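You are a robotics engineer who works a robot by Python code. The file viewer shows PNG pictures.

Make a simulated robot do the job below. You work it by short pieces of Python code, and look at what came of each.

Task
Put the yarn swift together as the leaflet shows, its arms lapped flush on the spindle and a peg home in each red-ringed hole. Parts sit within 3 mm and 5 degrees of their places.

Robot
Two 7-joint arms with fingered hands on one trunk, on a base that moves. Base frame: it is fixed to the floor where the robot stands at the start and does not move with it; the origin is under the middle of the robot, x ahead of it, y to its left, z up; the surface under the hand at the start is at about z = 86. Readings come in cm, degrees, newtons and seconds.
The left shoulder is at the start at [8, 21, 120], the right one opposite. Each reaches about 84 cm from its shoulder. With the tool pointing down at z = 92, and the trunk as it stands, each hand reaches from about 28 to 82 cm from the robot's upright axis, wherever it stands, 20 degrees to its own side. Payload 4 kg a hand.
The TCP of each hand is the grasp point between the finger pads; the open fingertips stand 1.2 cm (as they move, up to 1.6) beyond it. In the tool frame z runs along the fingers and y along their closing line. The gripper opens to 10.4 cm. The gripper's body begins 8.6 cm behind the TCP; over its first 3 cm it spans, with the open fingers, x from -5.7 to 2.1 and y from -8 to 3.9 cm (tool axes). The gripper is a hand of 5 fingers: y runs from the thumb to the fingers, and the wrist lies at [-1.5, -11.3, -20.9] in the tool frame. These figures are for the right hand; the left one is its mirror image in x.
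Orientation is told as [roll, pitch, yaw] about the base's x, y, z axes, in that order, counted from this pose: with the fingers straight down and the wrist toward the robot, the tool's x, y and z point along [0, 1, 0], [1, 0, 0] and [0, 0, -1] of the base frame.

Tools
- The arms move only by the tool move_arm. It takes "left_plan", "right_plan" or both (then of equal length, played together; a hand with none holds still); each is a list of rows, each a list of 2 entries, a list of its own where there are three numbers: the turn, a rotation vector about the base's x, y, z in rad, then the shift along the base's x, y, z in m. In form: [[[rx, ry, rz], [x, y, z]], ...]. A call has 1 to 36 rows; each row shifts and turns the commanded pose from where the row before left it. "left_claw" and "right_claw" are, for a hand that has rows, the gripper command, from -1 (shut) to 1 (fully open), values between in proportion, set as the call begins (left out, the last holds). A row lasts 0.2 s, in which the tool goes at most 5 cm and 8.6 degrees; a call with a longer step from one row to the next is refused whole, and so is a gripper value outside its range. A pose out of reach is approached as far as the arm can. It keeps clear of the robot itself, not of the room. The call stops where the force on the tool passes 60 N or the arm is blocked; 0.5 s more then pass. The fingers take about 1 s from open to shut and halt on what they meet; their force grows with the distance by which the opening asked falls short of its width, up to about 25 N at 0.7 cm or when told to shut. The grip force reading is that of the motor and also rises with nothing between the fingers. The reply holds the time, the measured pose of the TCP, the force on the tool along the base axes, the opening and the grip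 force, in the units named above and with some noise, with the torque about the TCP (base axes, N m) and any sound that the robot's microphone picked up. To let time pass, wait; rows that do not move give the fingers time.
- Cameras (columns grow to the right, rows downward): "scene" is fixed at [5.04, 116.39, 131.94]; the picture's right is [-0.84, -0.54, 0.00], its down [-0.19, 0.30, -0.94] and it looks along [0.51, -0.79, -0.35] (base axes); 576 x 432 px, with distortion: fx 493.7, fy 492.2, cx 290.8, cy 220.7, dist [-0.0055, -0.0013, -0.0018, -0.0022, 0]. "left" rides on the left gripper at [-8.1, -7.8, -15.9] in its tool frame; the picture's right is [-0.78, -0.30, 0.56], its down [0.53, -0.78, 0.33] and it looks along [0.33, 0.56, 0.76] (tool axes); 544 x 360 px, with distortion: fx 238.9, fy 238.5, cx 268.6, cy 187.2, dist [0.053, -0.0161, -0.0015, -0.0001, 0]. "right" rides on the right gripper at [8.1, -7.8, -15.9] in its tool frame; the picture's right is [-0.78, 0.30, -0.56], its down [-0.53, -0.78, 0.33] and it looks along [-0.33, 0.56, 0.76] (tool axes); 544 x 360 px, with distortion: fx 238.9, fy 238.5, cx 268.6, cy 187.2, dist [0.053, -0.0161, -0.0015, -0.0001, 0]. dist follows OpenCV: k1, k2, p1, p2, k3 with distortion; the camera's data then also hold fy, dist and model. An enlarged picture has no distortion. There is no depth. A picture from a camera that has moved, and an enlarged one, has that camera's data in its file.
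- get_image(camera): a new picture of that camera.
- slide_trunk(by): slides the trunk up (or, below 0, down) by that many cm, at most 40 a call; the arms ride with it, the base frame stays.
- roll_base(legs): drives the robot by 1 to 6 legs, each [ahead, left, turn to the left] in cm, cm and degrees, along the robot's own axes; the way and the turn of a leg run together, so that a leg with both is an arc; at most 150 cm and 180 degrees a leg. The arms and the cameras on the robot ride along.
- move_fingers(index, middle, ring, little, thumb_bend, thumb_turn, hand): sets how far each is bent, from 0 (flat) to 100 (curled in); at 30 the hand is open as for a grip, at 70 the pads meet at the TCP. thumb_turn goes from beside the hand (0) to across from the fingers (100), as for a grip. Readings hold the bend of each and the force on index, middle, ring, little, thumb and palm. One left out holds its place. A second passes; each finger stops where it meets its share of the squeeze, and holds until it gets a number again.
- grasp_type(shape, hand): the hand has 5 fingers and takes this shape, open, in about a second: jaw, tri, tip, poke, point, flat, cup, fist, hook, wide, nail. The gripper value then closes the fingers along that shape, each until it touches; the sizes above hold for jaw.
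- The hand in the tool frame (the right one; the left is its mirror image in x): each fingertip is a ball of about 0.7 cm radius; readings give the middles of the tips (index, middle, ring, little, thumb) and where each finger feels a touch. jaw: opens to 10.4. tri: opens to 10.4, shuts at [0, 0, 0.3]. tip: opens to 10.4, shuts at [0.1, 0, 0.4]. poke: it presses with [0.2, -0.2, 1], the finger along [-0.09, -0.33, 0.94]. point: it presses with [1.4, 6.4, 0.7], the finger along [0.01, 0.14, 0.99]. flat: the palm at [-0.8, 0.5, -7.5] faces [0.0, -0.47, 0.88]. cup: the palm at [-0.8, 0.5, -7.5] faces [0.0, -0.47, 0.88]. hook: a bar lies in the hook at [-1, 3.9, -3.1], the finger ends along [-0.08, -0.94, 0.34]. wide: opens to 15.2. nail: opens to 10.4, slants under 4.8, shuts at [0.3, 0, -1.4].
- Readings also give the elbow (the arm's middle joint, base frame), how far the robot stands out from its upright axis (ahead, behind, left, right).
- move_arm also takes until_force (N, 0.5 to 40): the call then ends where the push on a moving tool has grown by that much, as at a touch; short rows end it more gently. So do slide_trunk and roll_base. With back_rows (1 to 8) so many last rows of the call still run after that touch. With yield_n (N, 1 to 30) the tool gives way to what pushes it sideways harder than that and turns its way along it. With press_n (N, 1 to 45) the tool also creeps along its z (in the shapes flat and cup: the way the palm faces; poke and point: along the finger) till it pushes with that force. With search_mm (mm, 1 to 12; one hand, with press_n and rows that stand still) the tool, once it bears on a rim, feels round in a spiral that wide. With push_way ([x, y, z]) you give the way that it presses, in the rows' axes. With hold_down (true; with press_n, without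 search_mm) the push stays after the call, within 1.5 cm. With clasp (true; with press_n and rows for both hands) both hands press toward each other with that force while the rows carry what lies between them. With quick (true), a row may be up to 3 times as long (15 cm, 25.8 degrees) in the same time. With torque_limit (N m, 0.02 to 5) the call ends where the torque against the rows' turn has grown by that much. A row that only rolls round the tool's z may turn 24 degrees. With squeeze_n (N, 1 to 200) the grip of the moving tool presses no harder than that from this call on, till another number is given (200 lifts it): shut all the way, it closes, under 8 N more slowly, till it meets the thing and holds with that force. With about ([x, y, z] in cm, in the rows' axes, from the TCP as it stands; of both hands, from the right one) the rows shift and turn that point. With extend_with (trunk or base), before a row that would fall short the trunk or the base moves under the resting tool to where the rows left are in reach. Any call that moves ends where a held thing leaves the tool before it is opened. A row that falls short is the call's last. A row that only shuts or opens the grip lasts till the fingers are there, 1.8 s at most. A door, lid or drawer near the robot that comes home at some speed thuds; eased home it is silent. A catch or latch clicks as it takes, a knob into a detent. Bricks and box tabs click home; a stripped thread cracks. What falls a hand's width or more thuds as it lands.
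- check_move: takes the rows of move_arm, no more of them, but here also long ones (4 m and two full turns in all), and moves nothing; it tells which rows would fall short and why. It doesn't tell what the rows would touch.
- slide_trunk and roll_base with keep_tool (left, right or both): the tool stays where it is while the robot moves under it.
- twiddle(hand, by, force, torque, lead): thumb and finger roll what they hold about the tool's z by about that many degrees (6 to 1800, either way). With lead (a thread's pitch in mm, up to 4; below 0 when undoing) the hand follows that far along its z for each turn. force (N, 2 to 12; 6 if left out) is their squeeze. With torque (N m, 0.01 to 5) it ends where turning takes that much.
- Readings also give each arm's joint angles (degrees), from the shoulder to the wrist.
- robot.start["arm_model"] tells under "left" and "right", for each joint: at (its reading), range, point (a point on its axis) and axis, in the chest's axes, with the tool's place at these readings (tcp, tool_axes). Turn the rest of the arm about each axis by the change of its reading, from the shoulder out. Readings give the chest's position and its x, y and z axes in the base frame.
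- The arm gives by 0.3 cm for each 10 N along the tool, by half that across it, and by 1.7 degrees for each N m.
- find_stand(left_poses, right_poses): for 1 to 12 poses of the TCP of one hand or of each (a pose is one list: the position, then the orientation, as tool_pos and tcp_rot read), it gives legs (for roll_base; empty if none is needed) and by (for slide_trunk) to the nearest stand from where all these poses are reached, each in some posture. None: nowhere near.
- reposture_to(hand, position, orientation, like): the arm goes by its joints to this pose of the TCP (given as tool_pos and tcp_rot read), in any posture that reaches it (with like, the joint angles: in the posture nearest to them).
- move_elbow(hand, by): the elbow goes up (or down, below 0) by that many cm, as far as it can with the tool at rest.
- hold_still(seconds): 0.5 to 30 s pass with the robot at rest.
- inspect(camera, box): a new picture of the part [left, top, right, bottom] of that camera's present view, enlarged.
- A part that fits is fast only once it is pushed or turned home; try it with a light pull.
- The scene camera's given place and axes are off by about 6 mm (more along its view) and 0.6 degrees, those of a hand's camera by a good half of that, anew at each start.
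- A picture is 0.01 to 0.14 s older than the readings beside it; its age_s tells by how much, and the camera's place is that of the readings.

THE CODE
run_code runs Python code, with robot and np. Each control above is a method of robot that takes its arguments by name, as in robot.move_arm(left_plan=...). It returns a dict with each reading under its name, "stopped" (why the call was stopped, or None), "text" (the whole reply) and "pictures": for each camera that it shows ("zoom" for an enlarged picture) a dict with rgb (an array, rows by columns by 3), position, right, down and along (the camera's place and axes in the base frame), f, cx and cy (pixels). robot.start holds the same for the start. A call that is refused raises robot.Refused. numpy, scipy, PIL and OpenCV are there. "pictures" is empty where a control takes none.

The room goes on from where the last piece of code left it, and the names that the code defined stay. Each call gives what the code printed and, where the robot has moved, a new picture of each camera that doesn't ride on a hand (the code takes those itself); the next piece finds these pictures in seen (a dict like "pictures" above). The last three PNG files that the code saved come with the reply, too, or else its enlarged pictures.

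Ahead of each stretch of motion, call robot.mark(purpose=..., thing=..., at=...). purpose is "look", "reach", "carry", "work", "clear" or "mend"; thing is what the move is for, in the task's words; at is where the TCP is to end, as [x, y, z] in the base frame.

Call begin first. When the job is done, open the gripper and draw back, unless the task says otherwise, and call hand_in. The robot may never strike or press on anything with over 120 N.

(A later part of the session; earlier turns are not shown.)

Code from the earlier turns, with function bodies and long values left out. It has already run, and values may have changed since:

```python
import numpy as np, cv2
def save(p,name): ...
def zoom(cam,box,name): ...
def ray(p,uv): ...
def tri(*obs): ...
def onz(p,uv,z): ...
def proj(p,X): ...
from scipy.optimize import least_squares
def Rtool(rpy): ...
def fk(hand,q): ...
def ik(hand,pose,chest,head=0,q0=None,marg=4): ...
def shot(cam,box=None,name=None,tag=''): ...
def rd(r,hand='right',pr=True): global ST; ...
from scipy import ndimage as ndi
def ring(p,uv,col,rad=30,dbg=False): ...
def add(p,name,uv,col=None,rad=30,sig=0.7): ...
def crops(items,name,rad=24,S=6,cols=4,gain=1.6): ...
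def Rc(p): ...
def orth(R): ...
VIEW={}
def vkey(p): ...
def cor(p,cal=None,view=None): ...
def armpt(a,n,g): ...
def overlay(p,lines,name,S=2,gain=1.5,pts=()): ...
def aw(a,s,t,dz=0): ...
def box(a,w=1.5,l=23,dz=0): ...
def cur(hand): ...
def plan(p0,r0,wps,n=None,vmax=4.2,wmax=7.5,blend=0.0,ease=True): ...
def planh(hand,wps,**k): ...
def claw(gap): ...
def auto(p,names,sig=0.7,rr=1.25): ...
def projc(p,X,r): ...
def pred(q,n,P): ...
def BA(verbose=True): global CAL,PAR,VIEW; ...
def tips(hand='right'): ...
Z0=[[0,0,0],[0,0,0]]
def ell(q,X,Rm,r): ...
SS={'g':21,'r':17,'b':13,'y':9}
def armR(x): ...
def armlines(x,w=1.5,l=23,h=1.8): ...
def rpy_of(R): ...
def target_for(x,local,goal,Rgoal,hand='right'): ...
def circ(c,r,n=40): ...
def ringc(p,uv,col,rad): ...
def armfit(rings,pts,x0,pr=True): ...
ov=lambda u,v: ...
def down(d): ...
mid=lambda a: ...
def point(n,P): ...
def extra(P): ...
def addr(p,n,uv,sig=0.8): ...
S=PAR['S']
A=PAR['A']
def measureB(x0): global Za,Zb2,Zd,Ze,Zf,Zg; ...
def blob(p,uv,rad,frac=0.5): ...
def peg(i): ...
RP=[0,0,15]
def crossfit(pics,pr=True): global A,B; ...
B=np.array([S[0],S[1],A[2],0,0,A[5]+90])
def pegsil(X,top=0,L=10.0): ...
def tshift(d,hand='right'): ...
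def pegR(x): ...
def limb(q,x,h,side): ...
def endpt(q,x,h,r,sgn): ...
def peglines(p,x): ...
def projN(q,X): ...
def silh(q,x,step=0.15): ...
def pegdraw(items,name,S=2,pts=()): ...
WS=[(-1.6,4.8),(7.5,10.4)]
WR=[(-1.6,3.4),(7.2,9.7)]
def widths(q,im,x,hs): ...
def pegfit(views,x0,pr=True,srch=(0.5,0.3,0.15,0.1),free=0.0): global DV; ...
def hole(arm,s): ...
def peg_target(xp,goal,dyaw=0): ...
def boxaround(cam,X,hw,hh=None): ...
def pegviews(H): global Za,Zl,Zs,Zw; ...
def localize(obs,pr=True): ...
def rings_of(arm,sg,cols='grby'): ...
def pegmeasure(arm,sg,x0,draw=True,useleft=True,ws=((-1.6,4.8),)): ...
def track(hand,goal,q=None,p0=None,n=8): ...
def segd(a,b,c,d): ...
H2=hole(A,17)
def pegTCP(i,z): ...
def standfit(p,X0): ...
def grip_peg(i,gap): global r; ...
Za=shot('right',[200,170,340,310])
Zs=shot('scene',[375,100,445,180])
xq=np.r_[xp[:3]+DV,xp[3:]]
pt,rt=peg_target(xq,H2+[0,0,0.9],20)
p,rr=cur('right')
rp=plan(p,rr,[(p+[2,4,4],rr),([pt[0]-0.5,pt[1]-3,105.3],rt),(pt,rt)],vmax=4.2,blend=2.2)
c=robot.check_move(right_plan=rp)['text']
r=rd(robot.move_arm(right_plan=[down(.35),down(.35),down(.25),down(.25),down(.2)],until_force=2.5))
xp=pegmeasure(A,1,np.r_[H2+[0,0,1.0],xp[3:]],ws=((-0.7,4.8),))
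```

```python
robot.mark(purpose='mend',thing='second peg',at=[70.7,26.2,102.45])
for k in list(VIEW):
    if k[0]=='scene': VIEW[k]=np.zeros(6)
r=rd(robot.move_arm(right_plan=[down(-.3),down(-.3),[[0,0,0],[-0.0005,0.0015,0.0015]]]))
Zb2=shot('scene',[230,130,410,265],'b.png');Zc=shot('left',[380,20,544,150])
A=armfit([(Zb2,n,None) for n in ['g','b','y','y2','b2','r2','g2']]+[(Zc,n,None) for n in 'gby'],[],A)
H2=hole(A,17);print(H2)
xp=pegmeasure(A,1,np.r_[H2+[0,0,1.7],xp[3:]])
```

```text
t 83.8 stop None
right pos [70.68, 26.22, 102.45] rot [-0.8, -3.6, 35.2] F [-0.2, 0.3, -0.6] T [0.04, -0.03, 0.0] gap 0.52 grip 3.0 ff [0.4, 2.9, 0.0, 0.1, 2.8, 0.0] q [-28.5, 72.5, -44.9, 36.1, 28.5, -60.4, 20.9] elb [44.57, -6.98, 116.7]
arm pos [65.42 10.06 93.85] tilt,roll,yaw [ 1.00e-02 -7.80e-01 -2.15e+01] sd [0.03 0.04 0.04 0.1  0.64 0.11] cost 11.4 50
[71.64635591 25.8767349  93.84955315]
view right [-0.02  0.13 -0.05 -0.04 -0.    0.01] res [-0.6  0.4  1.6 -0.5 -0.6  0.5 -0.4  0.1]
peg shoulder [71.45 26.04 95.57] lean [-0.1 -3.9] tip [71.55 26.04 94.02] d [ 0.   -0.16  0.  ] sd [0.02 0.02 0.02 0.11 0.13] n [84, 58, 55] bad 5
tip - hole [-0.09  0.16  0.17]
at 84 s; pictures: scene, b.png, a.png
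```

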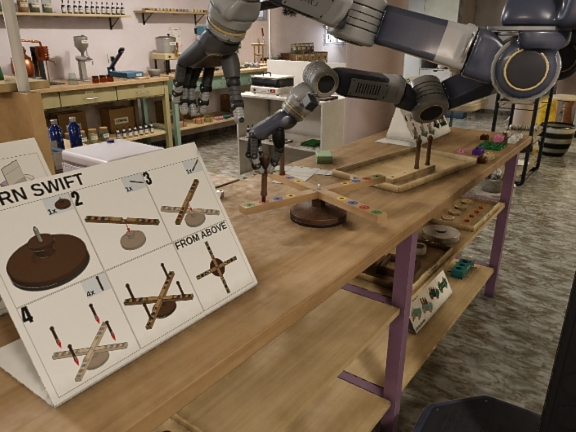

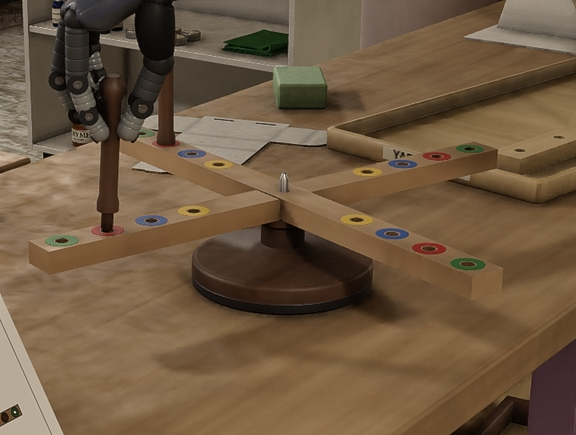

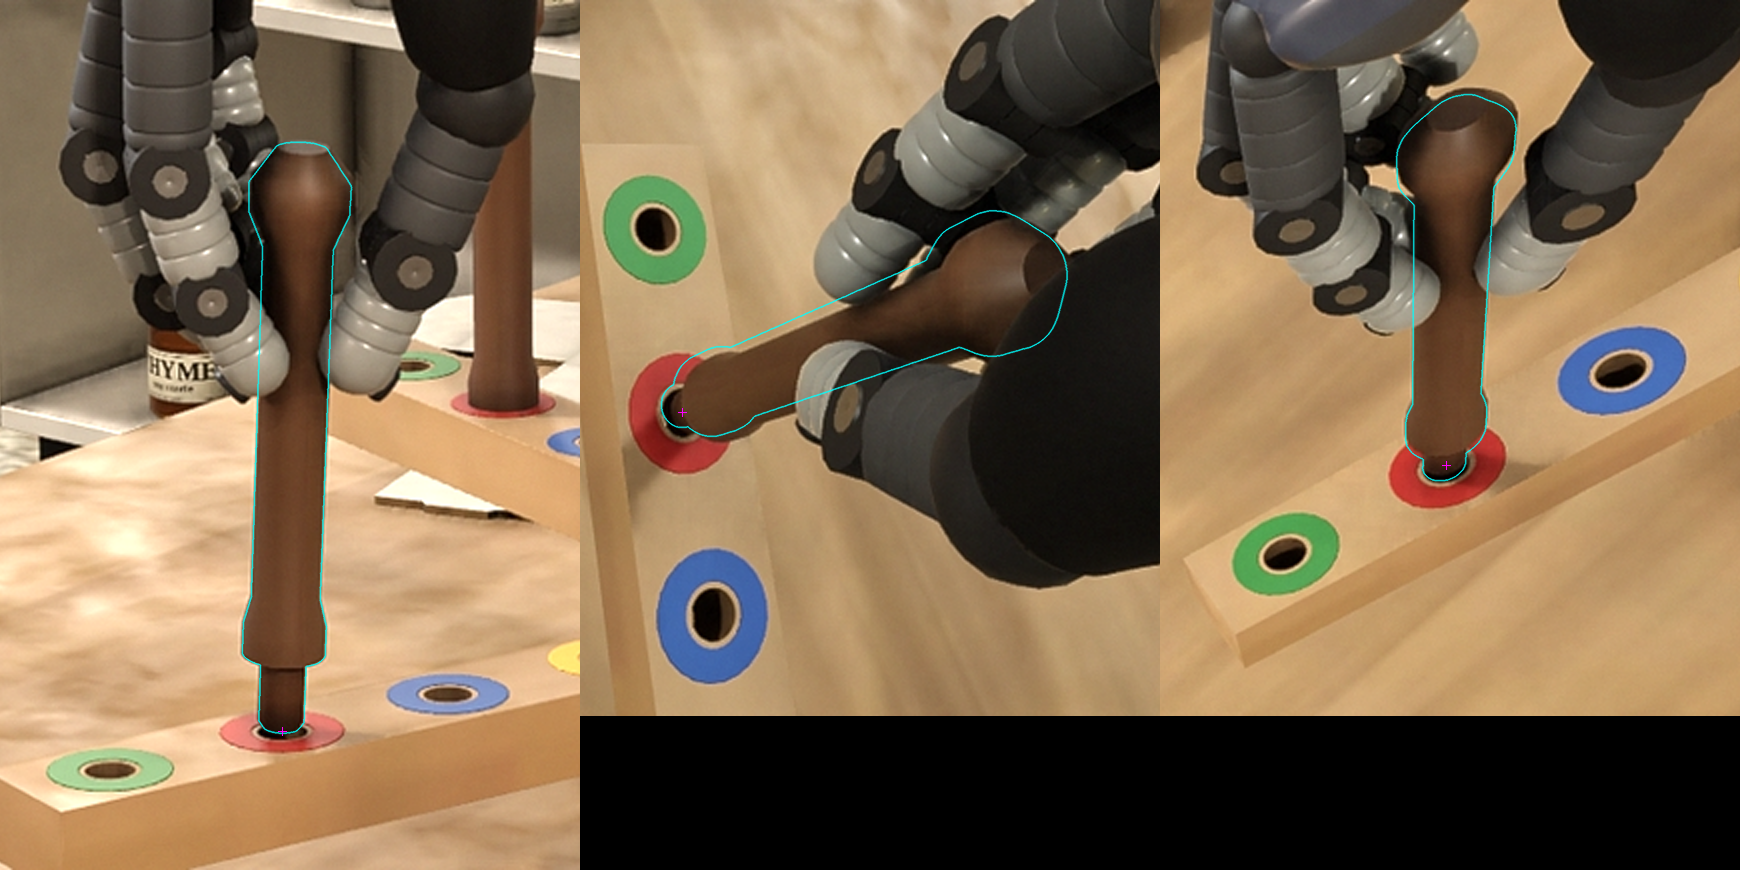

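```python
def pegfit(views,x0,pr=True,srch=(0.4,0.25,0.15,0.1),free=0.0):
    x=np.array(x0[:5],float);x0=x.copy();ims=[];d=np.zeros(3)
    for p,wins in views:
        a=np.log(np.asarray(p['rgb']).astype(float)+8);ims.append(ndi.gaussian_filter(a[...,1]-1.0*np.clip(a[...,0]-a[...,1],0,0.55),0.8))
    for sr in srch:
        meas=[]
        for (p,wins),im in zip(views,ims):
            q=cor(p);fr=1.0*(p['cam']=='right' and free>0);xx=np.r_[x[:3]+fr*d,x[3:]];L,Nn,_=silh(q,xx);X=xx[:3]+L@pegR(x).T;uv=projN(q,X);keep=[];M=[];SC=[]
            for j in range(len(L)):
                if not any(a<=L[j,2]<=b for a,b in wins): continue
                sc=q['f']/((X[j]-q['position'])@q['along']);t=np.arange(-sr*sc-1,sr*sc+1,0.25);pts=uv[j][None]+t[:,None]*Nn[j]
                if pts.min()<1 or pts[:,0].max()>im.shape[1]-2 or pts[:,1].max()>im.shape[0]-2: continue
                g=np.gradient(ndi.map_coordinates(im,[pts[:,1],pts[:,0]],order=1))*4;g=ndi.gaussian_filter1d(g,2);i=np.argmax(g)
                if g[i]<0.04 or i==0 or i==len(g)-1: continue
                keep.append(j);M.append(pts[i]);SC.append(sc)
            if keep: meas.append((q,L[keep],Nn[keep],np.array(M),np.array(SC),fr))
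        fs=1.5 if sr<0.2 else 4
        def res(y): return np.concatenate([((projN(q,y[:3]+fr*y[5:]+L@pegR(y).T)-M)*Nn).sum(1)/SC/0.03 for q,L,Nn,M,SC,fr in meas])
        def f(y):
            e=res(y);return np.r_[np.sign(e)*fs*np.sqrt(np.log1p((e/fs)**2)),(y[:3]-x0[:3])/1.0,(y[3:5]-x0[3:])/5,y[5:]/max(free,0.005)]
        s=least_squares(f,np.r_[x,d]);x=s.x[:5];d=s.x[5:]
    sd=np.sqrt(np.diag(np.linalg.pinv(s.jac.T@s.jac)))
    if pr: print('peg shoulder',x[:3].round(2),'lean',x[3:].round(1),'tip',(x[:3]-1.55*pegR(x)[:,2]).round(2),'d',d.round(2),'sd',sd[:5].round(2),'n',[len(m[1]) for m in meas],'bad',int((np.abs(res(s.x))>3).sum()))
    global DV;DV=d
    return x
WR=[(-0.5,3.4),(7.2,9.7)]
xp=pegfit([(Zs,[(-1.1,4.8)]),(Za,WR),(Zl,[(-0.6,4.8),(8,10.4)])],np.r_[71.5,25.85,95.6,0,-3.9])
pegdraw([(Zs,xp),(Za,xp),(Zl,xp)],'a.png',pts=[H2]);print((xp[:3]-1.55*pegR(xp)[:,2]-H2).round(2))
```

```text
peg shoulder [71.6  25.86 95.53] lean [-0.2 -4.1] tip [71.71 25.85 93.98] d [0. 0. 0.] sd [0.01 0.01 0.01 0.08 0.08] n [78, 52, 84] bad 1
[ 0.06 -0.03  0.13]
at 84 s; pictures: a.png
```

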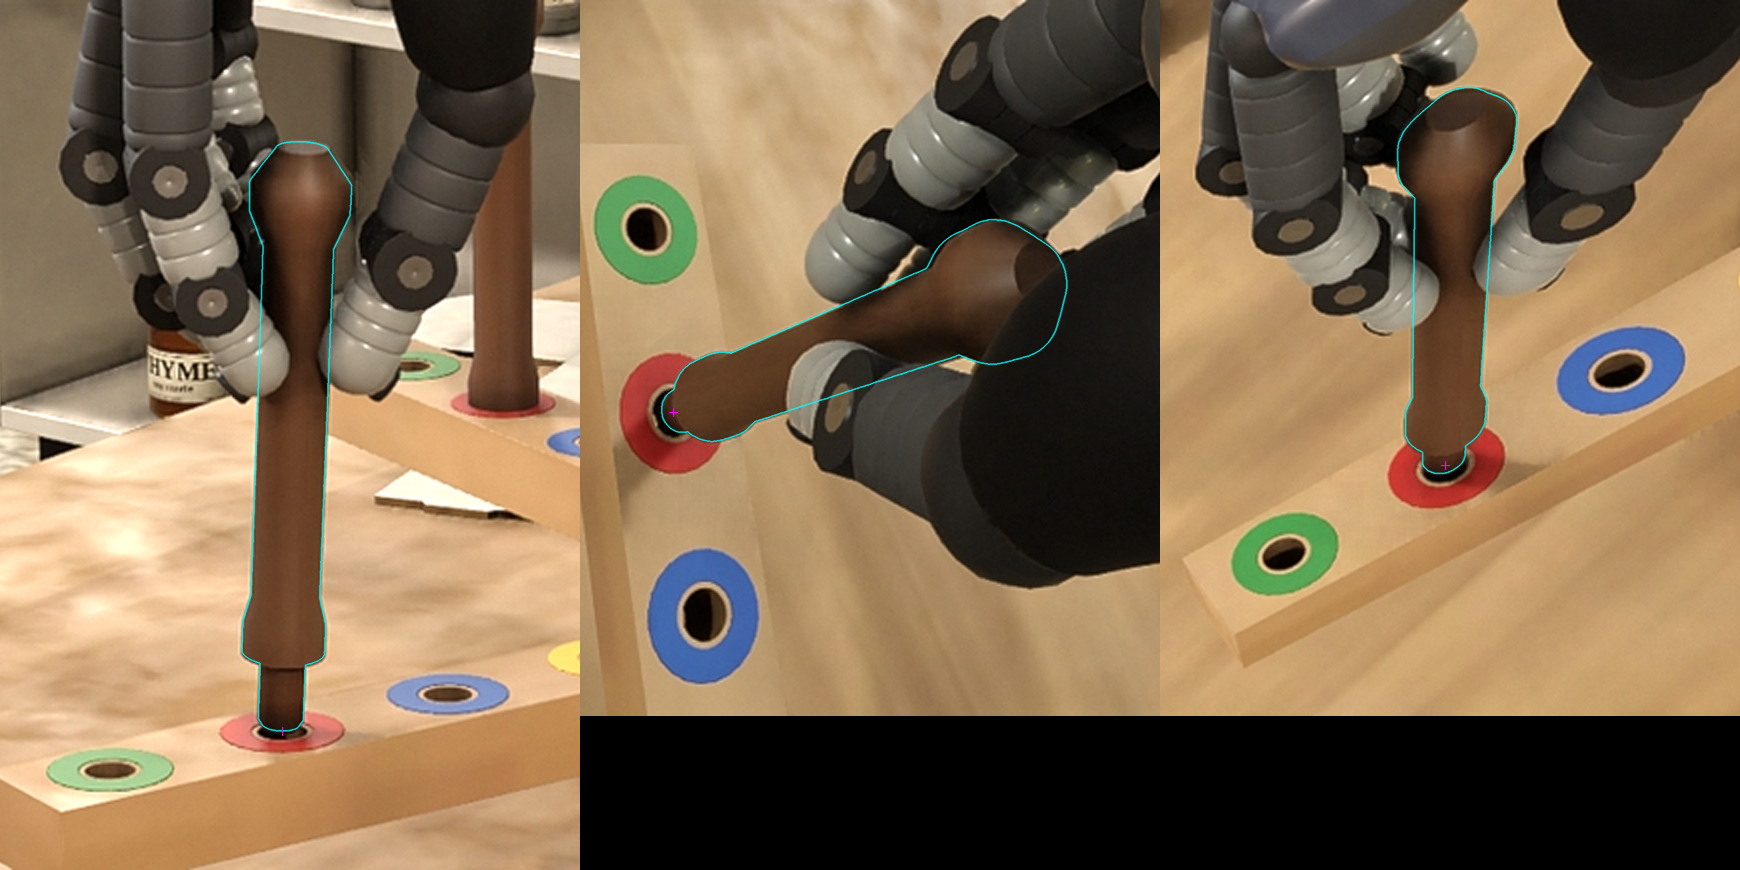

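```python
def pegmeasure(arm,sg,x0,draw=True,useleft=True,lo=-1.6):
    H=hole(arm,sg*17);pegviews(H)
    localize([(Zs,X,c) for X,c in rings_of(arm,sg)],False)
    qw=cor(Zw);vis=[(Zw,X,c) for X,c in rings_of(arm,sg) if 25<proj(qw,X)[0]<520 and 25<proj(qw,X)[1]<335]
    localize(vis)
    V=[(Zs,[(lo,4.8),(8.5,10.4)]),(Za,WR)]
    if useleft and Zl is not None: localize([(Zl,X,c) for X,c in rings_of(arm,sg)],False);V.append((Zl,[(max(lo,-0.6),4.8),(8,10.4)]))
    x=pegfit(V,x0)
    if draw: pegdraw([(v[0],x) for v in V],'a.png',pts=[H])
    print('tip - hole',(x[:3]-1.55*pegR(x)[:,2]-H).round(2),'shoulder - hole',(x[:3]-H).round(2));return x
robot.mark(purpose='work',thing='second peg',at=[71.1,26.2,100.75])
r=rd(robot.move_arm(right_plan=[[[0,0,0],[-0.0005,0.0004,-0.001]],down(.2),down(.25)],until_force=2.5))
xp=pegmeasure(A,1,np.r_[xp[:3]-[0,0,.55],xp[3:]],lo=-0.7)
```

```text
t 84.8 stop None
right pos [70.78, 26.21, 101.94] rot [-0.8, -3.6, 35.2] F [0.2, -0.1, 0.6] T [0.0, 0.01, 0.03] gap 0.52 grip 2.4 ff [0.4, 2.8, 0.0, 0.0, 2.7, 0.0] q [-28.8, 72.2, -44.9, 35.5, 28.4, -59.7, 20.9] elb [44.29, -6.76, 116.41]
view right [ 0.01  0.15 -0.03 -0.05  0.   -0.01] res [-0.8  0.5  1.3 -0.3 -0.4  0.4 -0.1 -0. ]
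peg shoulder [71.6  25.89 95.11] lean [-0.4 -3.9] tip [71.7  25.88 93.57] d [0. 0. 0.] sd [0.01 0.01 0.01 0.08 0.08] n [95, 47, 80] bad 5
tip - hole [ 0.05  0.01 -0.28] shoulder - hole [-0.05  0.02  1.26]
at 85 s; pictures: scene, a.png
```

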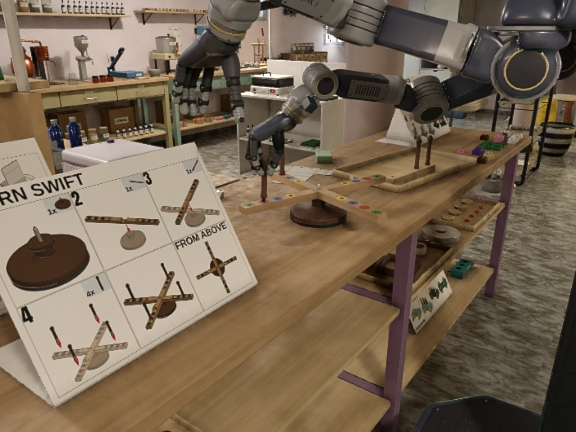

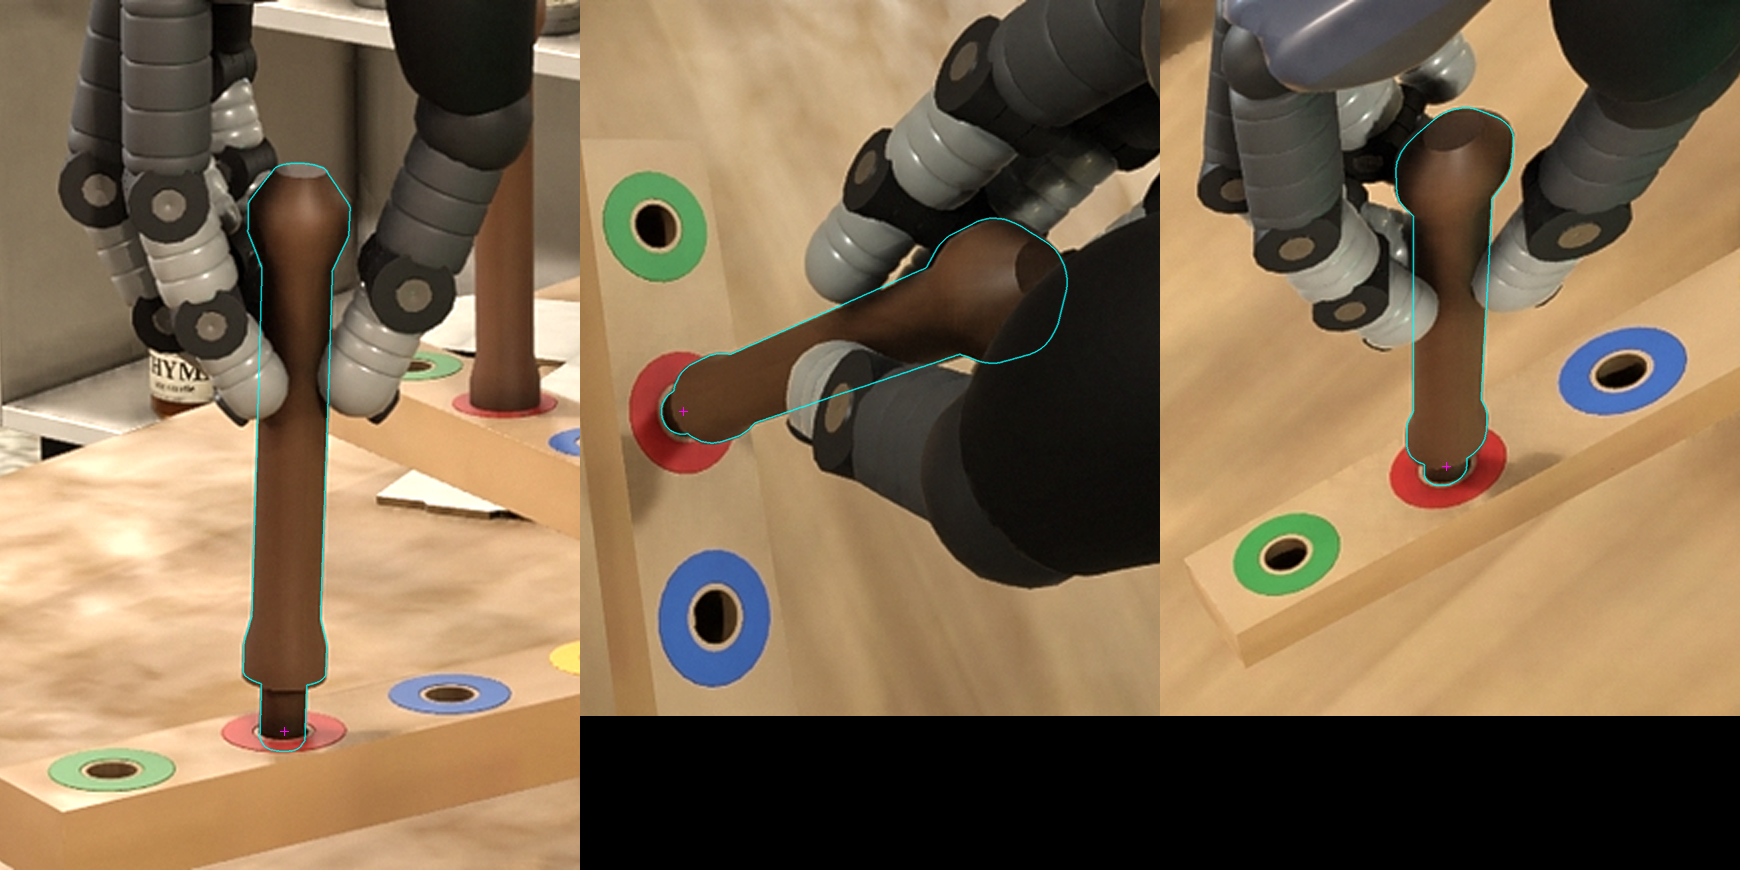

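```python
def seat(xp,H,extra=0.05):
    global r
    pt,rt=peg_target(xp,H+[0,0,-1.55-extra]);p,rr=cur('right');d=pt-p;print(d.round(2),(rt-rr).round(1))
    rp=plan(p,rr,[(p+[d[0],d[1],d[2]*0.5],rt),(pt,rt)],n=7,vmax=1.0,wmax=7.5,ease=False)
    r=rd(robot.move_arm(right_plan=rp,until_force=2.5))
seat(xp,H2)
xp=pegmeasure(A,1,np.r_[H2+[0,0,0.05],0,0],lo=0.05)
```

```text
[ 0.51 -0.07 -1.27] [ 2.6  2.9 -0.1]
t 86.7 stop None
right pos [71.28, 26.15, 100.54] rot [1.6, -0.5, 34.9] F [0.1, 0.6, 0.0] T [-0.01, 0.0, -0.02] gap 0.52 grip 3.4 ff [0.4, 2.8, 0.1, 0.0, 2.9, 0.0] q [-30.6, 74.2, -42.4, 27.4, 32.1, -57.9, 16.4] elb [44.04, -5.81, 117.84]
view right [ 0.1   0.08 -0.11 -0.03  0.03  0.02] res [ 0.7 -0.8  0.5 -0.1 -0.2  0.6 -0.6  0.5]
peg shoulder [71.68 25.86 93.97] lean [ 0.1 -0.6] tip [71.7  25.86 92.42] d [0. 0. 0.] sd [0.01 0.01 0.01 0.1  0.1 ] n [83, 41, 74] bad 3
tip - hole [ 0.05 -0.01 -1.43] shoulder - hole [ 0.03 -0.02  0.12]
at 87 s; pictures: scene, a.png
```

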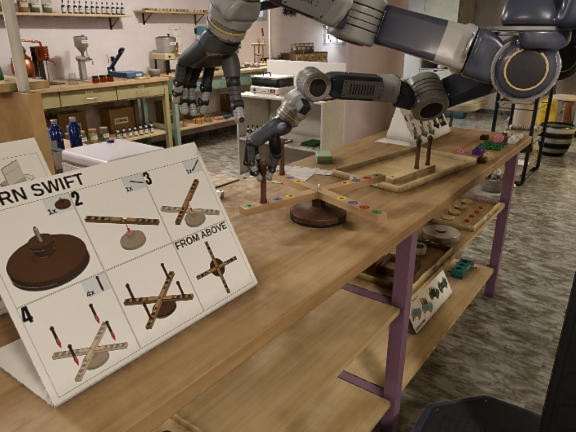

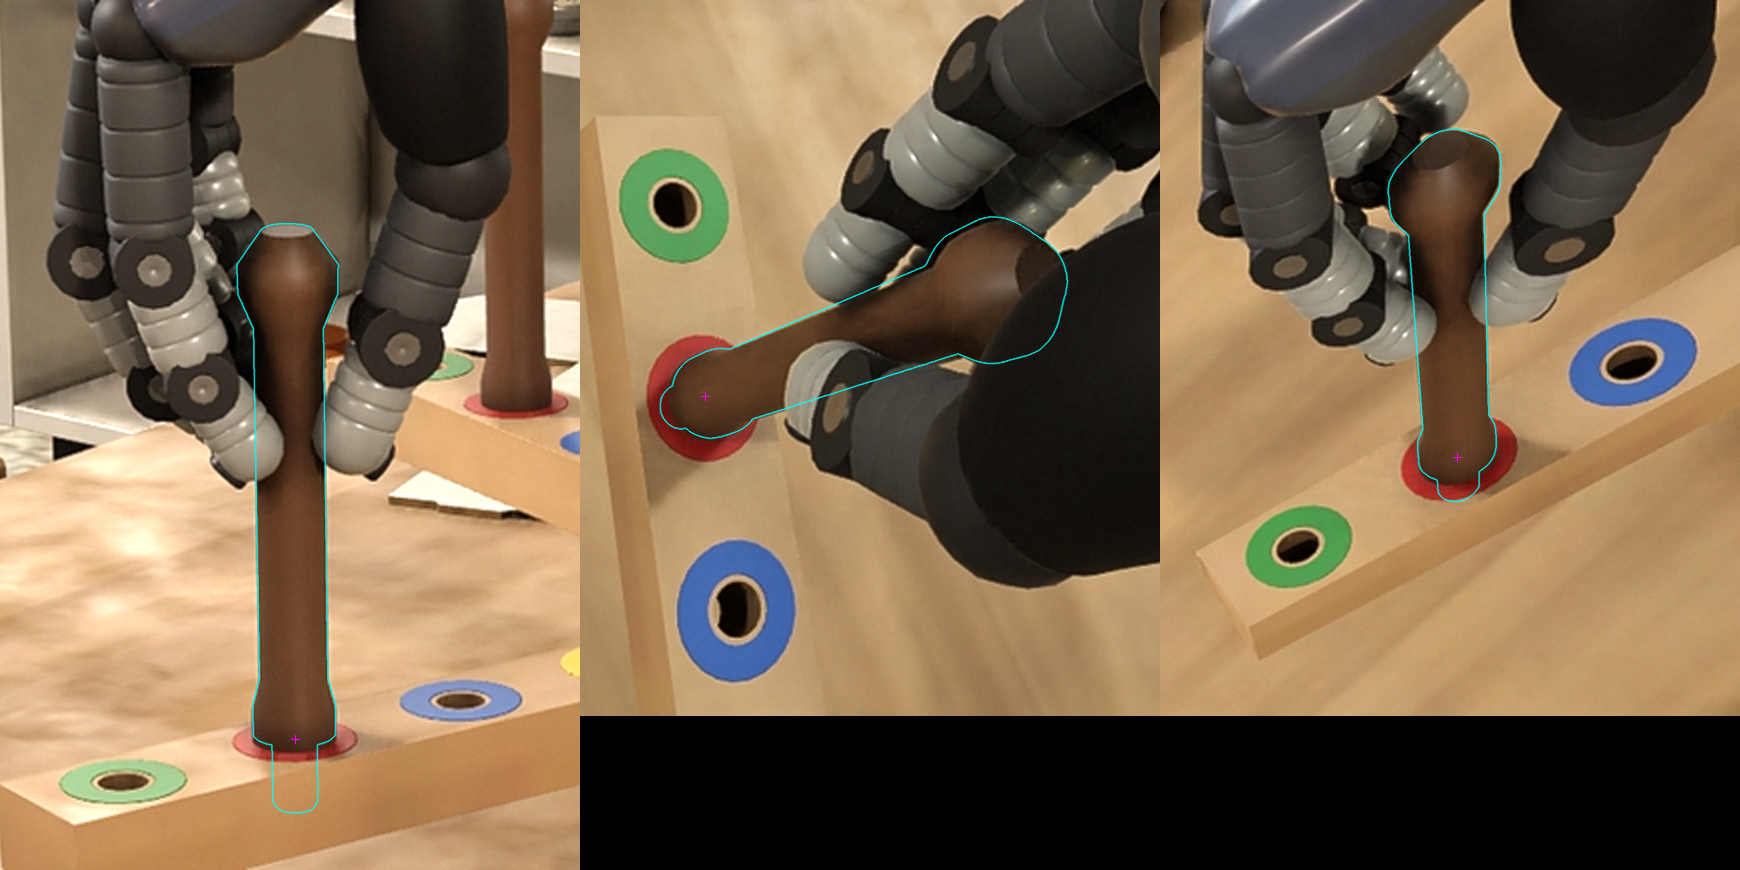

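```python
def release_and_reach(name_from,name_to,i,via):
    global r
    for k in list(VIEW):
        if k[0]=='scene': VIEW[k]=np.zeros(6)
    p,rr=cur('right')
    robot.mark(purpose='clear',thing=name_from,at=[float(p[0]),float(p[1]),107.])
    r=rd(robot.move_arm(right_plan=[Z0],right_claw=claw(4.0)))
    robot.mark(purpose='reach',thing=name_to,at=[float(x) for x in pegTCP(i,95.0)])
    p,rr=cur('right')
    rp=plan(p,rr,[([p[0],p[1],108.3],rr)]+via+[(pegTCP(i,104),RP),(pegTCP(i,95),RP)],vmax=4.3,blend=2)
    a,b=rp[-1];rp[-1]=[[x*.7 for x in a],[x*.7 for x in b]];rp.append([[x*.3 for x in a],[x*.3 for x in b]])
    c=robot.check_move(right_plan=rp)['text'];print(len(rp),c[:60]);assert c.startswith('every row')
    r=rd(robot.move_arm(right_plan=rp))
    Z=shot('right',[200,170,340,310]);xs=standfit(Z,peg(i));p,rr=cur('right');o=Rtool(rr).T@(xs[:3]-p);print('peg in tool',o.round(2))
    return Z,xs,o
OFF=np.array([0.0,0.22,0])
Z,xs,o=release_and_reach('second peg','third peg',3,[([62,-25,107],RP)])
pegdraw([(Z,xs)],'a.png',pts=tips());Zb2=shot('scene',[230,130,410,265],'b.png')
```

```text
t 88.3 stop None
right pos [71.27, 26.16, 100.55] rot [1.6, -0.5, 34.9] F [0.1, 0.6, 0.2] T [0.02, 0.01, 0.02] gap 3.82 grip 0.0 ff [0.1, 0.1, 0.0, 0.0, 0.0, 0.1] q [-30.6, 74.2, -42.4, 27.4, 32.1, -57.9, 16.5] elb [44.54, -5.67, 117.57]
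23 every row is in reach
right fingertips at the last pose, as 
t 93.9 stop None
right pos [57.58, -43.5, 95.19] rot [-0.3, 0.0, 15.1] F [0.1, -0.2, -0.5] T [-0.02, 0.0, 0.01] gap 4.03 grip 0.0 ff [0.1, 0.0, 0.0, 0.0, 0.0, 0.0] q [66.7, 35.4, -30.2, 85.0, 45.3, -88.5, -42.3] elb [24.08, -34.18, 101.69]
standing peg [ 57.8  -43.52] model [ 57.71 -43.49] n 110 bad 2
peg in tool [-0.04  0.2   6.86]
at 94 s; pictures: scene, a.png, b.png
```

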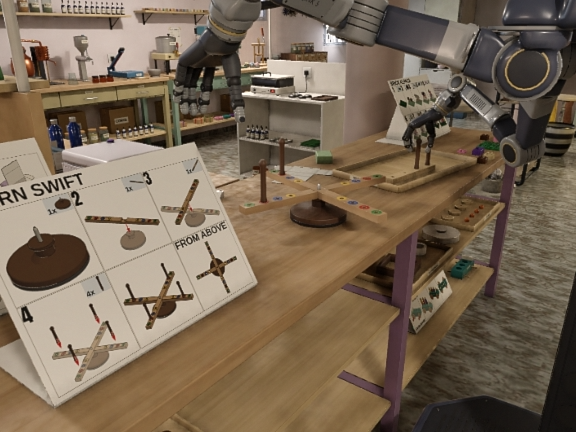

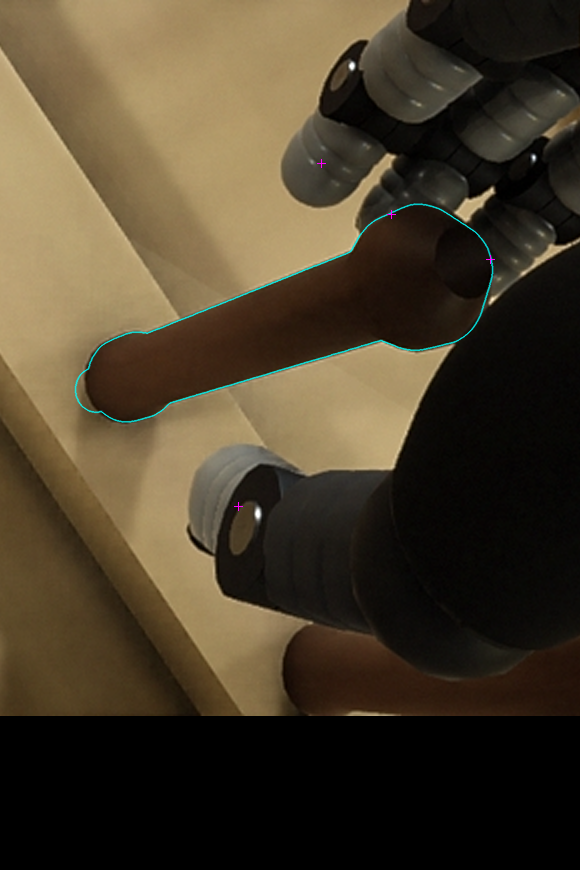

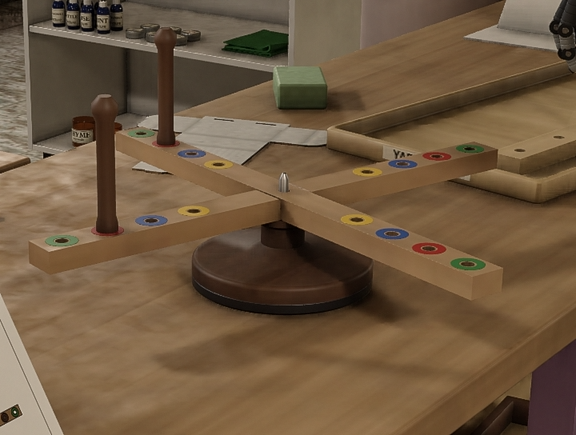

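```python
def yawfit(p,arm,names):
    q=cor(p);D=[]
    for n in names:
        s=SS[n[0]]*(-1 if n.endswith('2') else 1);X=hole(arm,s);rad=int(2.0*p['f']/((X-q['position'])@q['along']))+4
        c,M=ringc(p,proj(q,X),n[0],rad)
        if np.abs(M-ell(q,X,np.eye(3),1.25)[1]).max()<2: D.append((s,c))
    mk=lambda y:np.array([S[0],S[1],y[2],y[1],0,y[0]])
    s=least_squares(lambda y:np.concatenate([projc(q,hole(mk(y),s),1.25)-c for s,c in D]),[arm[5],0,93.87])
    print('yaw,tilt,z',s.x.round(2),'n',len(D),'rms',np.sqrt(np.mean(s.fun**2)).round(2));return mk(s.x)
A=yawfit(Zb2,A,['g','b','y','y2','b2','r2','g2']);B=yawfit(Zb2,B,['g','r','b','y','y2','b2','g2'])
H3=hole(B,17);H4=hole(A,-17);print(H3,H4)
r=rd(robot.move_arm(right_plan=[Z0],right_claw=claw(0.55)));print(r['right_fingertips'],r.get('right_touch'),r['right_bend'])
ff=r['right_finger forces']
assert ff[4]>2 and ff[0]>0.5
robot.mark(purpose='carry',thing='third peg',at=[float(H3[0]),float(H3[1]),100.6])
r=rd(robot.move_arm(right_plan=[tshift([0.08,-0.08,-0.4]),down(-.7),down(-1.0),down(-1.4),down(-1.4),down(-1.0)]));print(r['right_fingertips'],r.get('right_touch'))
Za=shot('right',[200,170,340,310]);Zs=shot('scene',[380,100,450,180])
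p,rr=cur('right')
xp=pegfit([(Zs,WS),(Za,[(-1.6,3.4),(7.2,9.7)])],np.r_[p+Rtool(rr)@[-0.2,0.1,6.75],0,1],free=0.1,srch=(0.5,0.3,0.15,0.1));pegdraw([(Zs,xp),(Za,np.r_[xp[:3]+DV,xp[3:]])],'a.png')
print(Rtool(rr).T@(xp[:3]+DV-p),Rtool(rr).T@pegR(xp)[:,2])
```

```text
yaw,tilt,z [-2.143e+01  5.000e-02  9.386e+01] n 7 rms 0.26
yaw,tilt,z [68.33 -0.15 93.86] n 6 rms 0.06
[49.59428257 16.33856368 93.80981104] [59.18112393 -5.76338502 93.84515977]
t 95.4 stop None
right pos [57.53, -43.55, 95.07] rot [-0.2, 0.0, 15.1] F [1.1, 0.1, -0.3] T [0.04, 0.03, -0.01] gap 0.82 grip 10.7 ff [7.2, 3.1, 0.1, 0.1, 8.1, 0.0] q [66.8, 35.3, -30.2, 85.0, 45.3, -88.5, -42.3] elb [24.15, -34.1, 101.43]
[[0.58, 1.22, 0.37], [-1.15, 1.06, 0.28], [-2.85, 0.73, 0.11], [-4.14, 0.82, -1.22], [-0.06, -1.0, 0.14]] [[0.31, 0.77, 0.36], [-0.61, 0.71, 0.34], None, None, [0.0, -0.4, 0.18]] [66.0, 69.0, 70.0, 70.0, 67.0, 100.0]
t 97.8 stop None
right pos [57.39, -43.43, 100.91] rot [-0.2, 0.0, 15.1] F [0.0, -0.1, -0.8] T [0.0, -0.01, 0.03] gap 0.69 grip 3.5 ff [2.4, 0.1, 0.1, 0.0, 2.3, 0.0] q [65.5, 41.6, -27.9, 88.3, 47.8, -95.8, -36.6] elb [25.97, -36.39, 103.65]
[[0.6, 1.13, 0.34], [-1.15, 1.06, 0.28], [-2.76, 0.62, 0.08], [-4.2, 0.69, -1.23], [0.14, -1.22, 0.31]] [[0.2, 0.57, 0.4], None, None, None, [-0.03, -0.63, 0.28]]
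peg shoulder [ 57.49 -43.3   94.14] lean [0.7 0.9] tip [ 57.47 -43.28  92.59] d [ 0.06 -0.13  0.06] sd [0.03 0.09 0.02 0.1  0.07] n [132, 72] bad 6
[-0.01641177  0.15921966  6.71039019] [-0.01870739  0.01135702 -0.9997605 ]
at 98 s; pictures: scene, a.png
```

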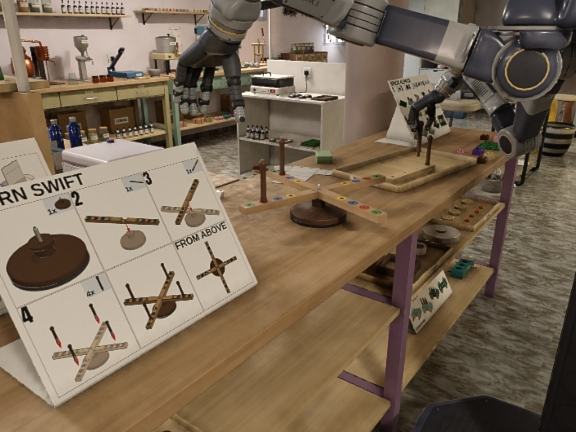

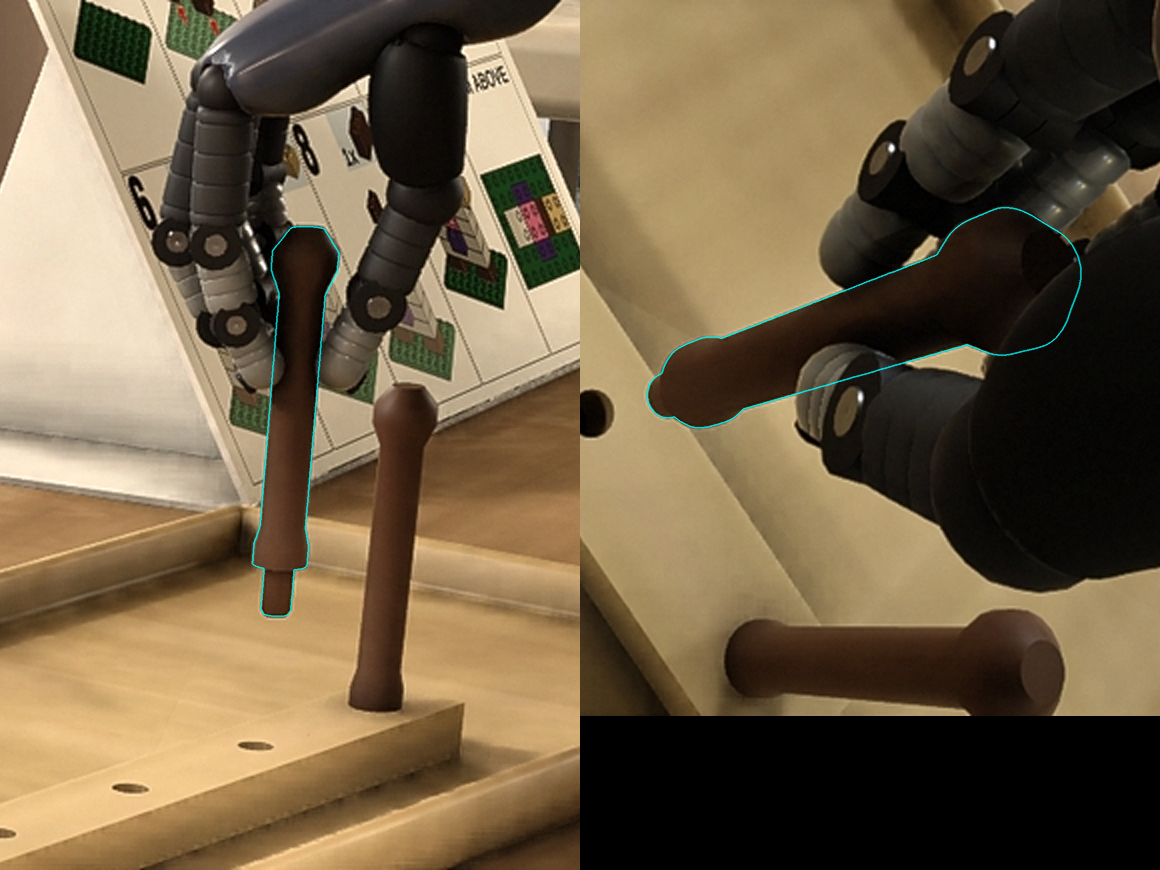

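```python
def carry(H,dyaw,via,hover=0.6):
    global r
    xq=np.r_[xp[:3]+DV,xp[3:]*0.5]
    xq[:3]+=6.4*(pegR(xp)[:,2]-pegR(xq)[:,2])     # the peg tends to relax toward the tool's axis
    pt,rt=peg_target(xq,H+[0,0,hover],dyaw);p,rr=cur('right')
    rp=plan(p,rr,[(p+via,rr),([pt[0],pt[1]-2,105.3],rt),(pt,rt)],vmax=4.0,blend=2.0)
    a,b=rp[-1];rp[-1]=[[x*.7 for x in a],[x*.7 for x in b]];rp.append([[x*.3 for x in a],[x*.3 for x in b]])
    c=robot.check_move(right_plan=rp)['text'];print(pt,rt,len(rp),c[:200]);assert c.startswith('every row')
    r=rd(robot.move_arm(right_plan=rp));print(r['right_fingertips'],r.get('right_touch'))
carry(H3,28,[-0.5,4,4.2],0.7)
def pegviews(H):
    global Zs,Za,Zw,Zl
    Zs=shot('scene',boxaround('scene',H+[0,0,5.5],40,40));Za=shot('right',[200,170,340,310]);Zw=shot('right',[120,150,330,355]);Zl=None
xp=pegmeasure(B,1,np.r_[H3+[0,0,2.25],0,0],useleft=False)
save(Zw,'b.png')
```

```text
[ 49.32829135  16.2808273  102.76888179] [-0.63597906 -0.32537107 43.10123793] 19 every row is in reach
right fingertips at the last pose, as now bent (base frame): [[49.7, 17.3, 102.3], [50.8, 16.0, 102.4], [51.7, 14.5, 102.6], [52.7, 13.5, 104.0], [48.4, 15.4, 102.4]]
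t 102.8 stop None
right pos [49.18, 16.1, 102.61] rot [-0.6, -0.4, 43.1] F [-0.5, -0.3, -0.4] T [0.01, 0.01, 0.03] gap 0.42 grip 2.0 ff [2.7, 1.3, 0.0, 0.0, 3.4, 0.0] q [-9.0, 47.8, -55.7, 101.8, 22.9, -93.0, 33.0] elb [40.27, -17.31, 106.24]
[[0.57, 1.08, 0.5], [-1.07, 1.02, 0.41], [-2.88, 0.39, 0.11], [-4.2, 0.62, -1.27], [0.0, -1.19, 0.25]] [[0.3, 0.76, 0.39], [-0.74, 0.62, 0.39], None, None, [0.0, -0.62, 0.42]]
skip right r 2.2
skip right b 6.4
skip right y 13.1
view right [-0.04  0.16 -0.05 -0.05 -0.02 -0.01] res [-0.1  0.5]
peg shoulder [49.47 15.99 95.82] lean [-0.7  1.2] tip [49.44 15.98 94.27] d [0. 0. 0.] sd [0.01 0.01 0.01 0.09 0.07] n [118, 46] bad 1
tip - hole [-0.16 -0.36  0.46] shoulder - hole [-0.12 -0.34  2.01]
at 103 s; pictures: scene, a.png, b.png
```

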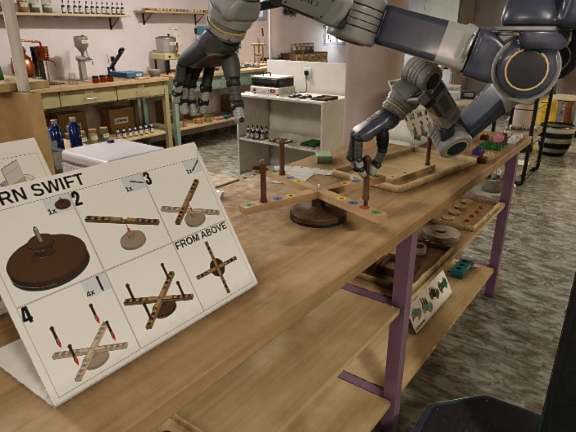

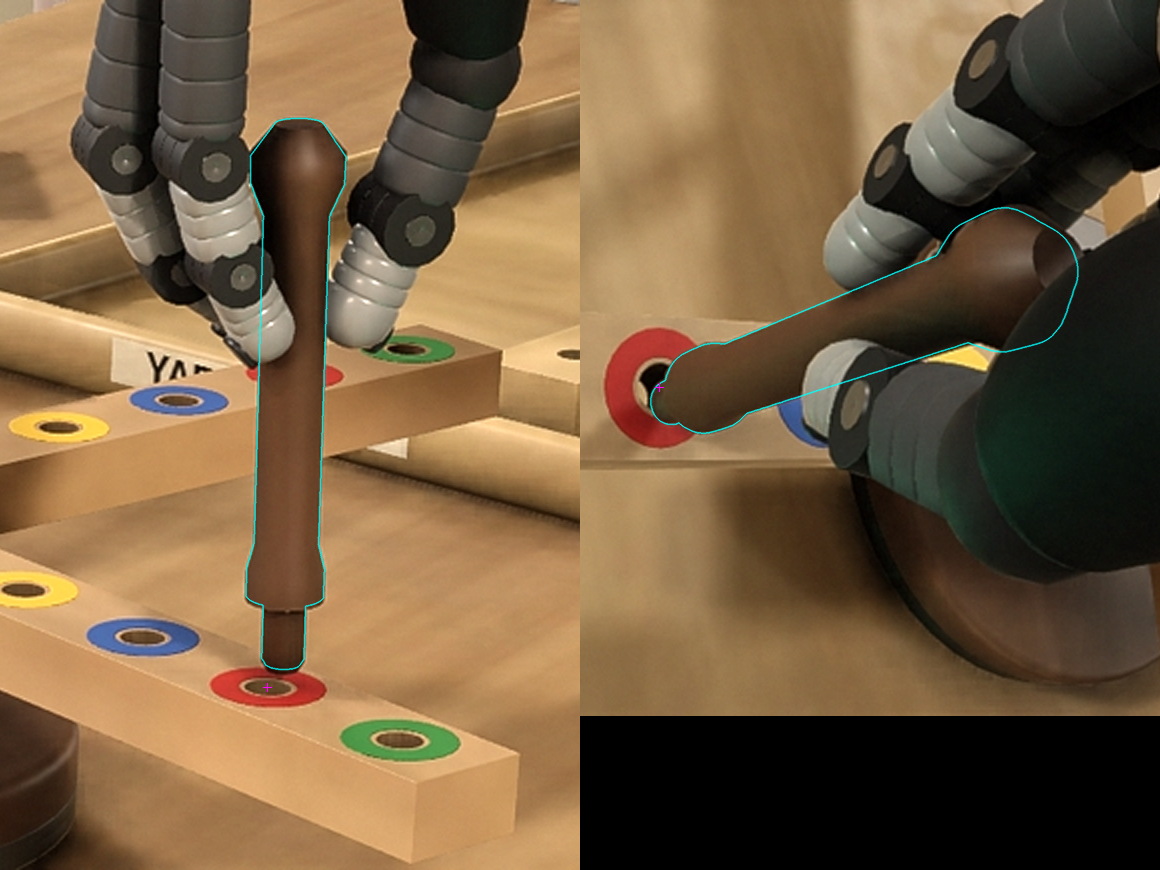

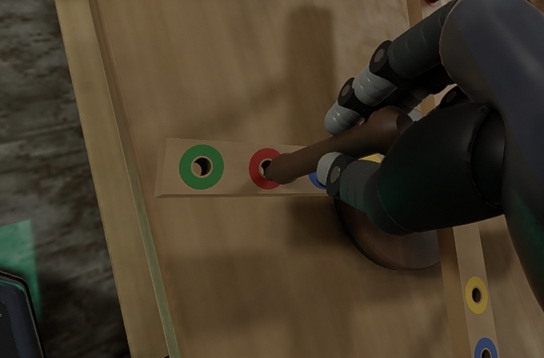

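```python
e=H3-(xp[:3]-1.55*pegR(xp)[:,2])
r=rd(robot.move_arm(right_plan=[[[0,0,0],[e[0]*.6/100,e[1]*.6/100,-0.0005]],[[0,0,0],[e[0]*.4/100,e[1]*.4/100,-0.001]]]))
xp=pegmeasure(B,1,np.r_[H3+[0,0,1.8],xp[3:]],useleft=False,lo=-1.2)
```

```text
t 103.7 stop None
right pos [49.44, 16.48, 102.5] rot [-0.6, -0.4, 43.1] F [-0.9, -1.2, -0.6] T [0.0, 0.02, -0.01] gap 0.55 grip 1.2 ff [1.7, 0.9, 0.1, 0.1, 2.2, 0.0] q [-9.7, 48.2, -55.5, 100.8, 22.9, -92.5, 33.0] elb [40.4, -17.09, 106.46]
skip right b 8.1
skip right y 13.7
view right [ 0.06  0.07 -0.03 -0.02  0.02 -0.02] res [-0.6  0.7  0.8 -0.5]
peg shoulder [49.76 16.68 95.77] lean [ 1.9 -0.3] tip [49.77 16.73 94.22] d [0. 0. 0.] sd [0.01 0.01 0.01 0.1  0.07] n [112, 51] bad 3
tip - hole [0.17 0.39 0.41] shoulder - hole [0.17 0.34 1.96]
at 104 s; pictures: scene, a.png
```

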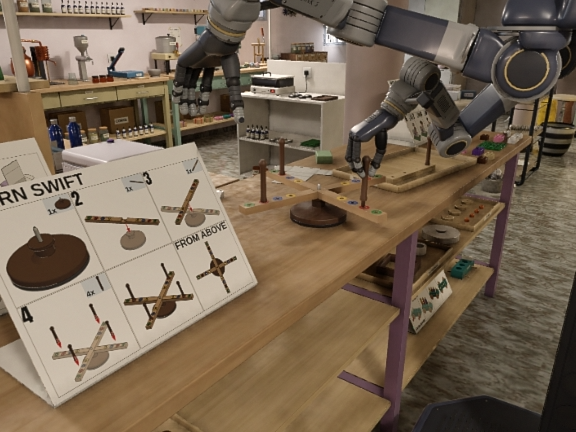

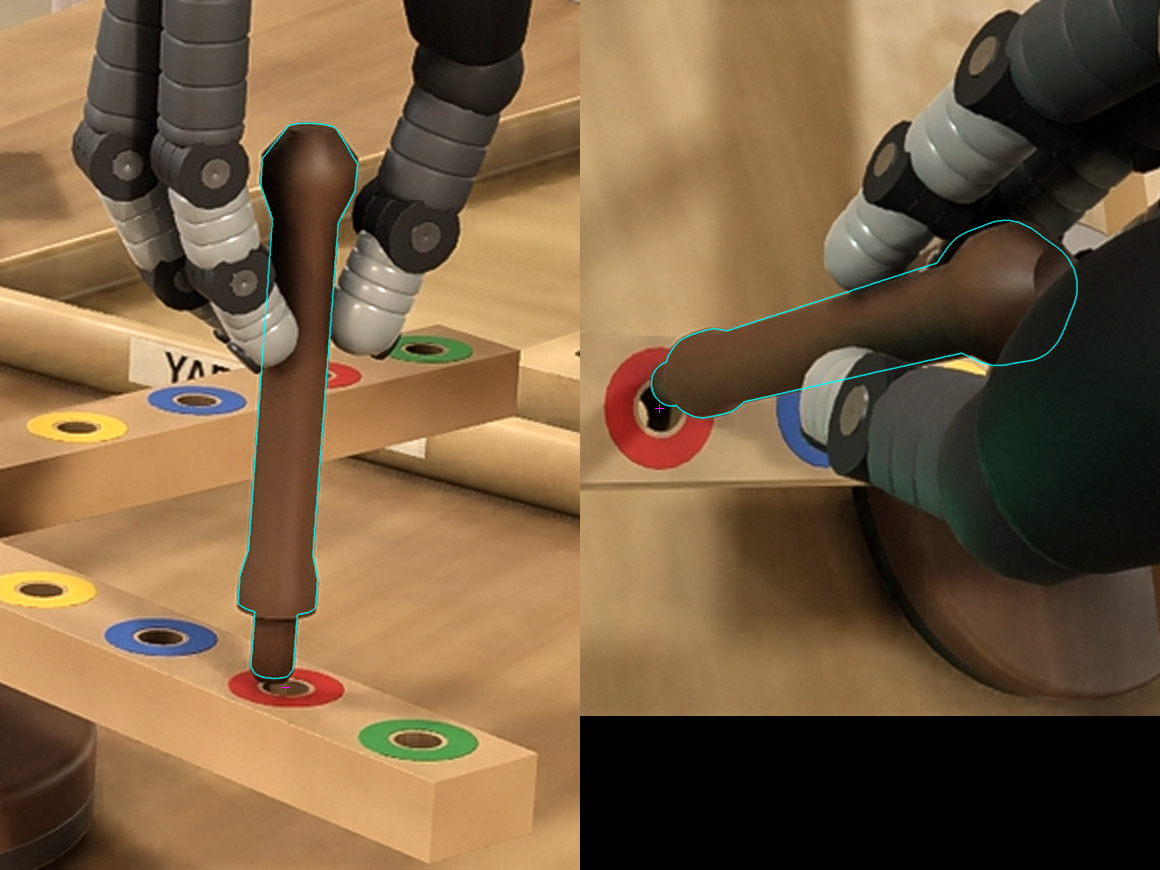

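```python
print(r['text'][r['text'].find('right_tool_pos'):])
```

```text
right_tool_pos: [49.44, 16.48, 102.5]
right_tcp_rot: [-0.6, -0.4, 43.1]
right_ft_force: [-0.9, -1.2, -0.6]
right_torque: [0.0, 0.02, -0.01]
right_finger_gap: 0.55
right_finger_force: 1.2
right_shape: jaw
right_bend: [67.0, 68.0, 71.0, 71.0, 67.0, 100.0]
right_finger forces: [1.7, 0.9, 0.1, 0.1, 2.2, 0.0]
right_fingertips: [[0.55, 1.14, 0.4], [-1.07, 1.02, 0.41], [-2.88, 0.39, 0.11], [-4.2, 0.62, -1.27], [0.05, -1.22, 0.26]]
right_touch: [[0.3, 0.56, 0.41], [-0.69, 0.58, 0.36], -, -, [-0.03, -0.63, 0.29]]
right_joint angles: [-9.7, 48.2, -55.5, 100.8, 22.9, -92.5, 33.0]
right_elbow: [40.4, -17.09, 106.46]
right joints allow a turn about the tool's z of: [140.0, -190.0]
trunk travel left (down, up): [-64.6, 19.4]
robot x, y, heading: [11.09, 1.87, 0.0]
stands out: [57.1, 27.0, 61.0, 28.3]
chest position: [11.07, 2.15, 126.98]
chest axes: [[1.0, 0.002, -0.0028], [-0.002, 1.0, -0.0014], [0.0028, 0.0014, 1.0]]
at 104 s; pictures: none, as the robot has not moved
```

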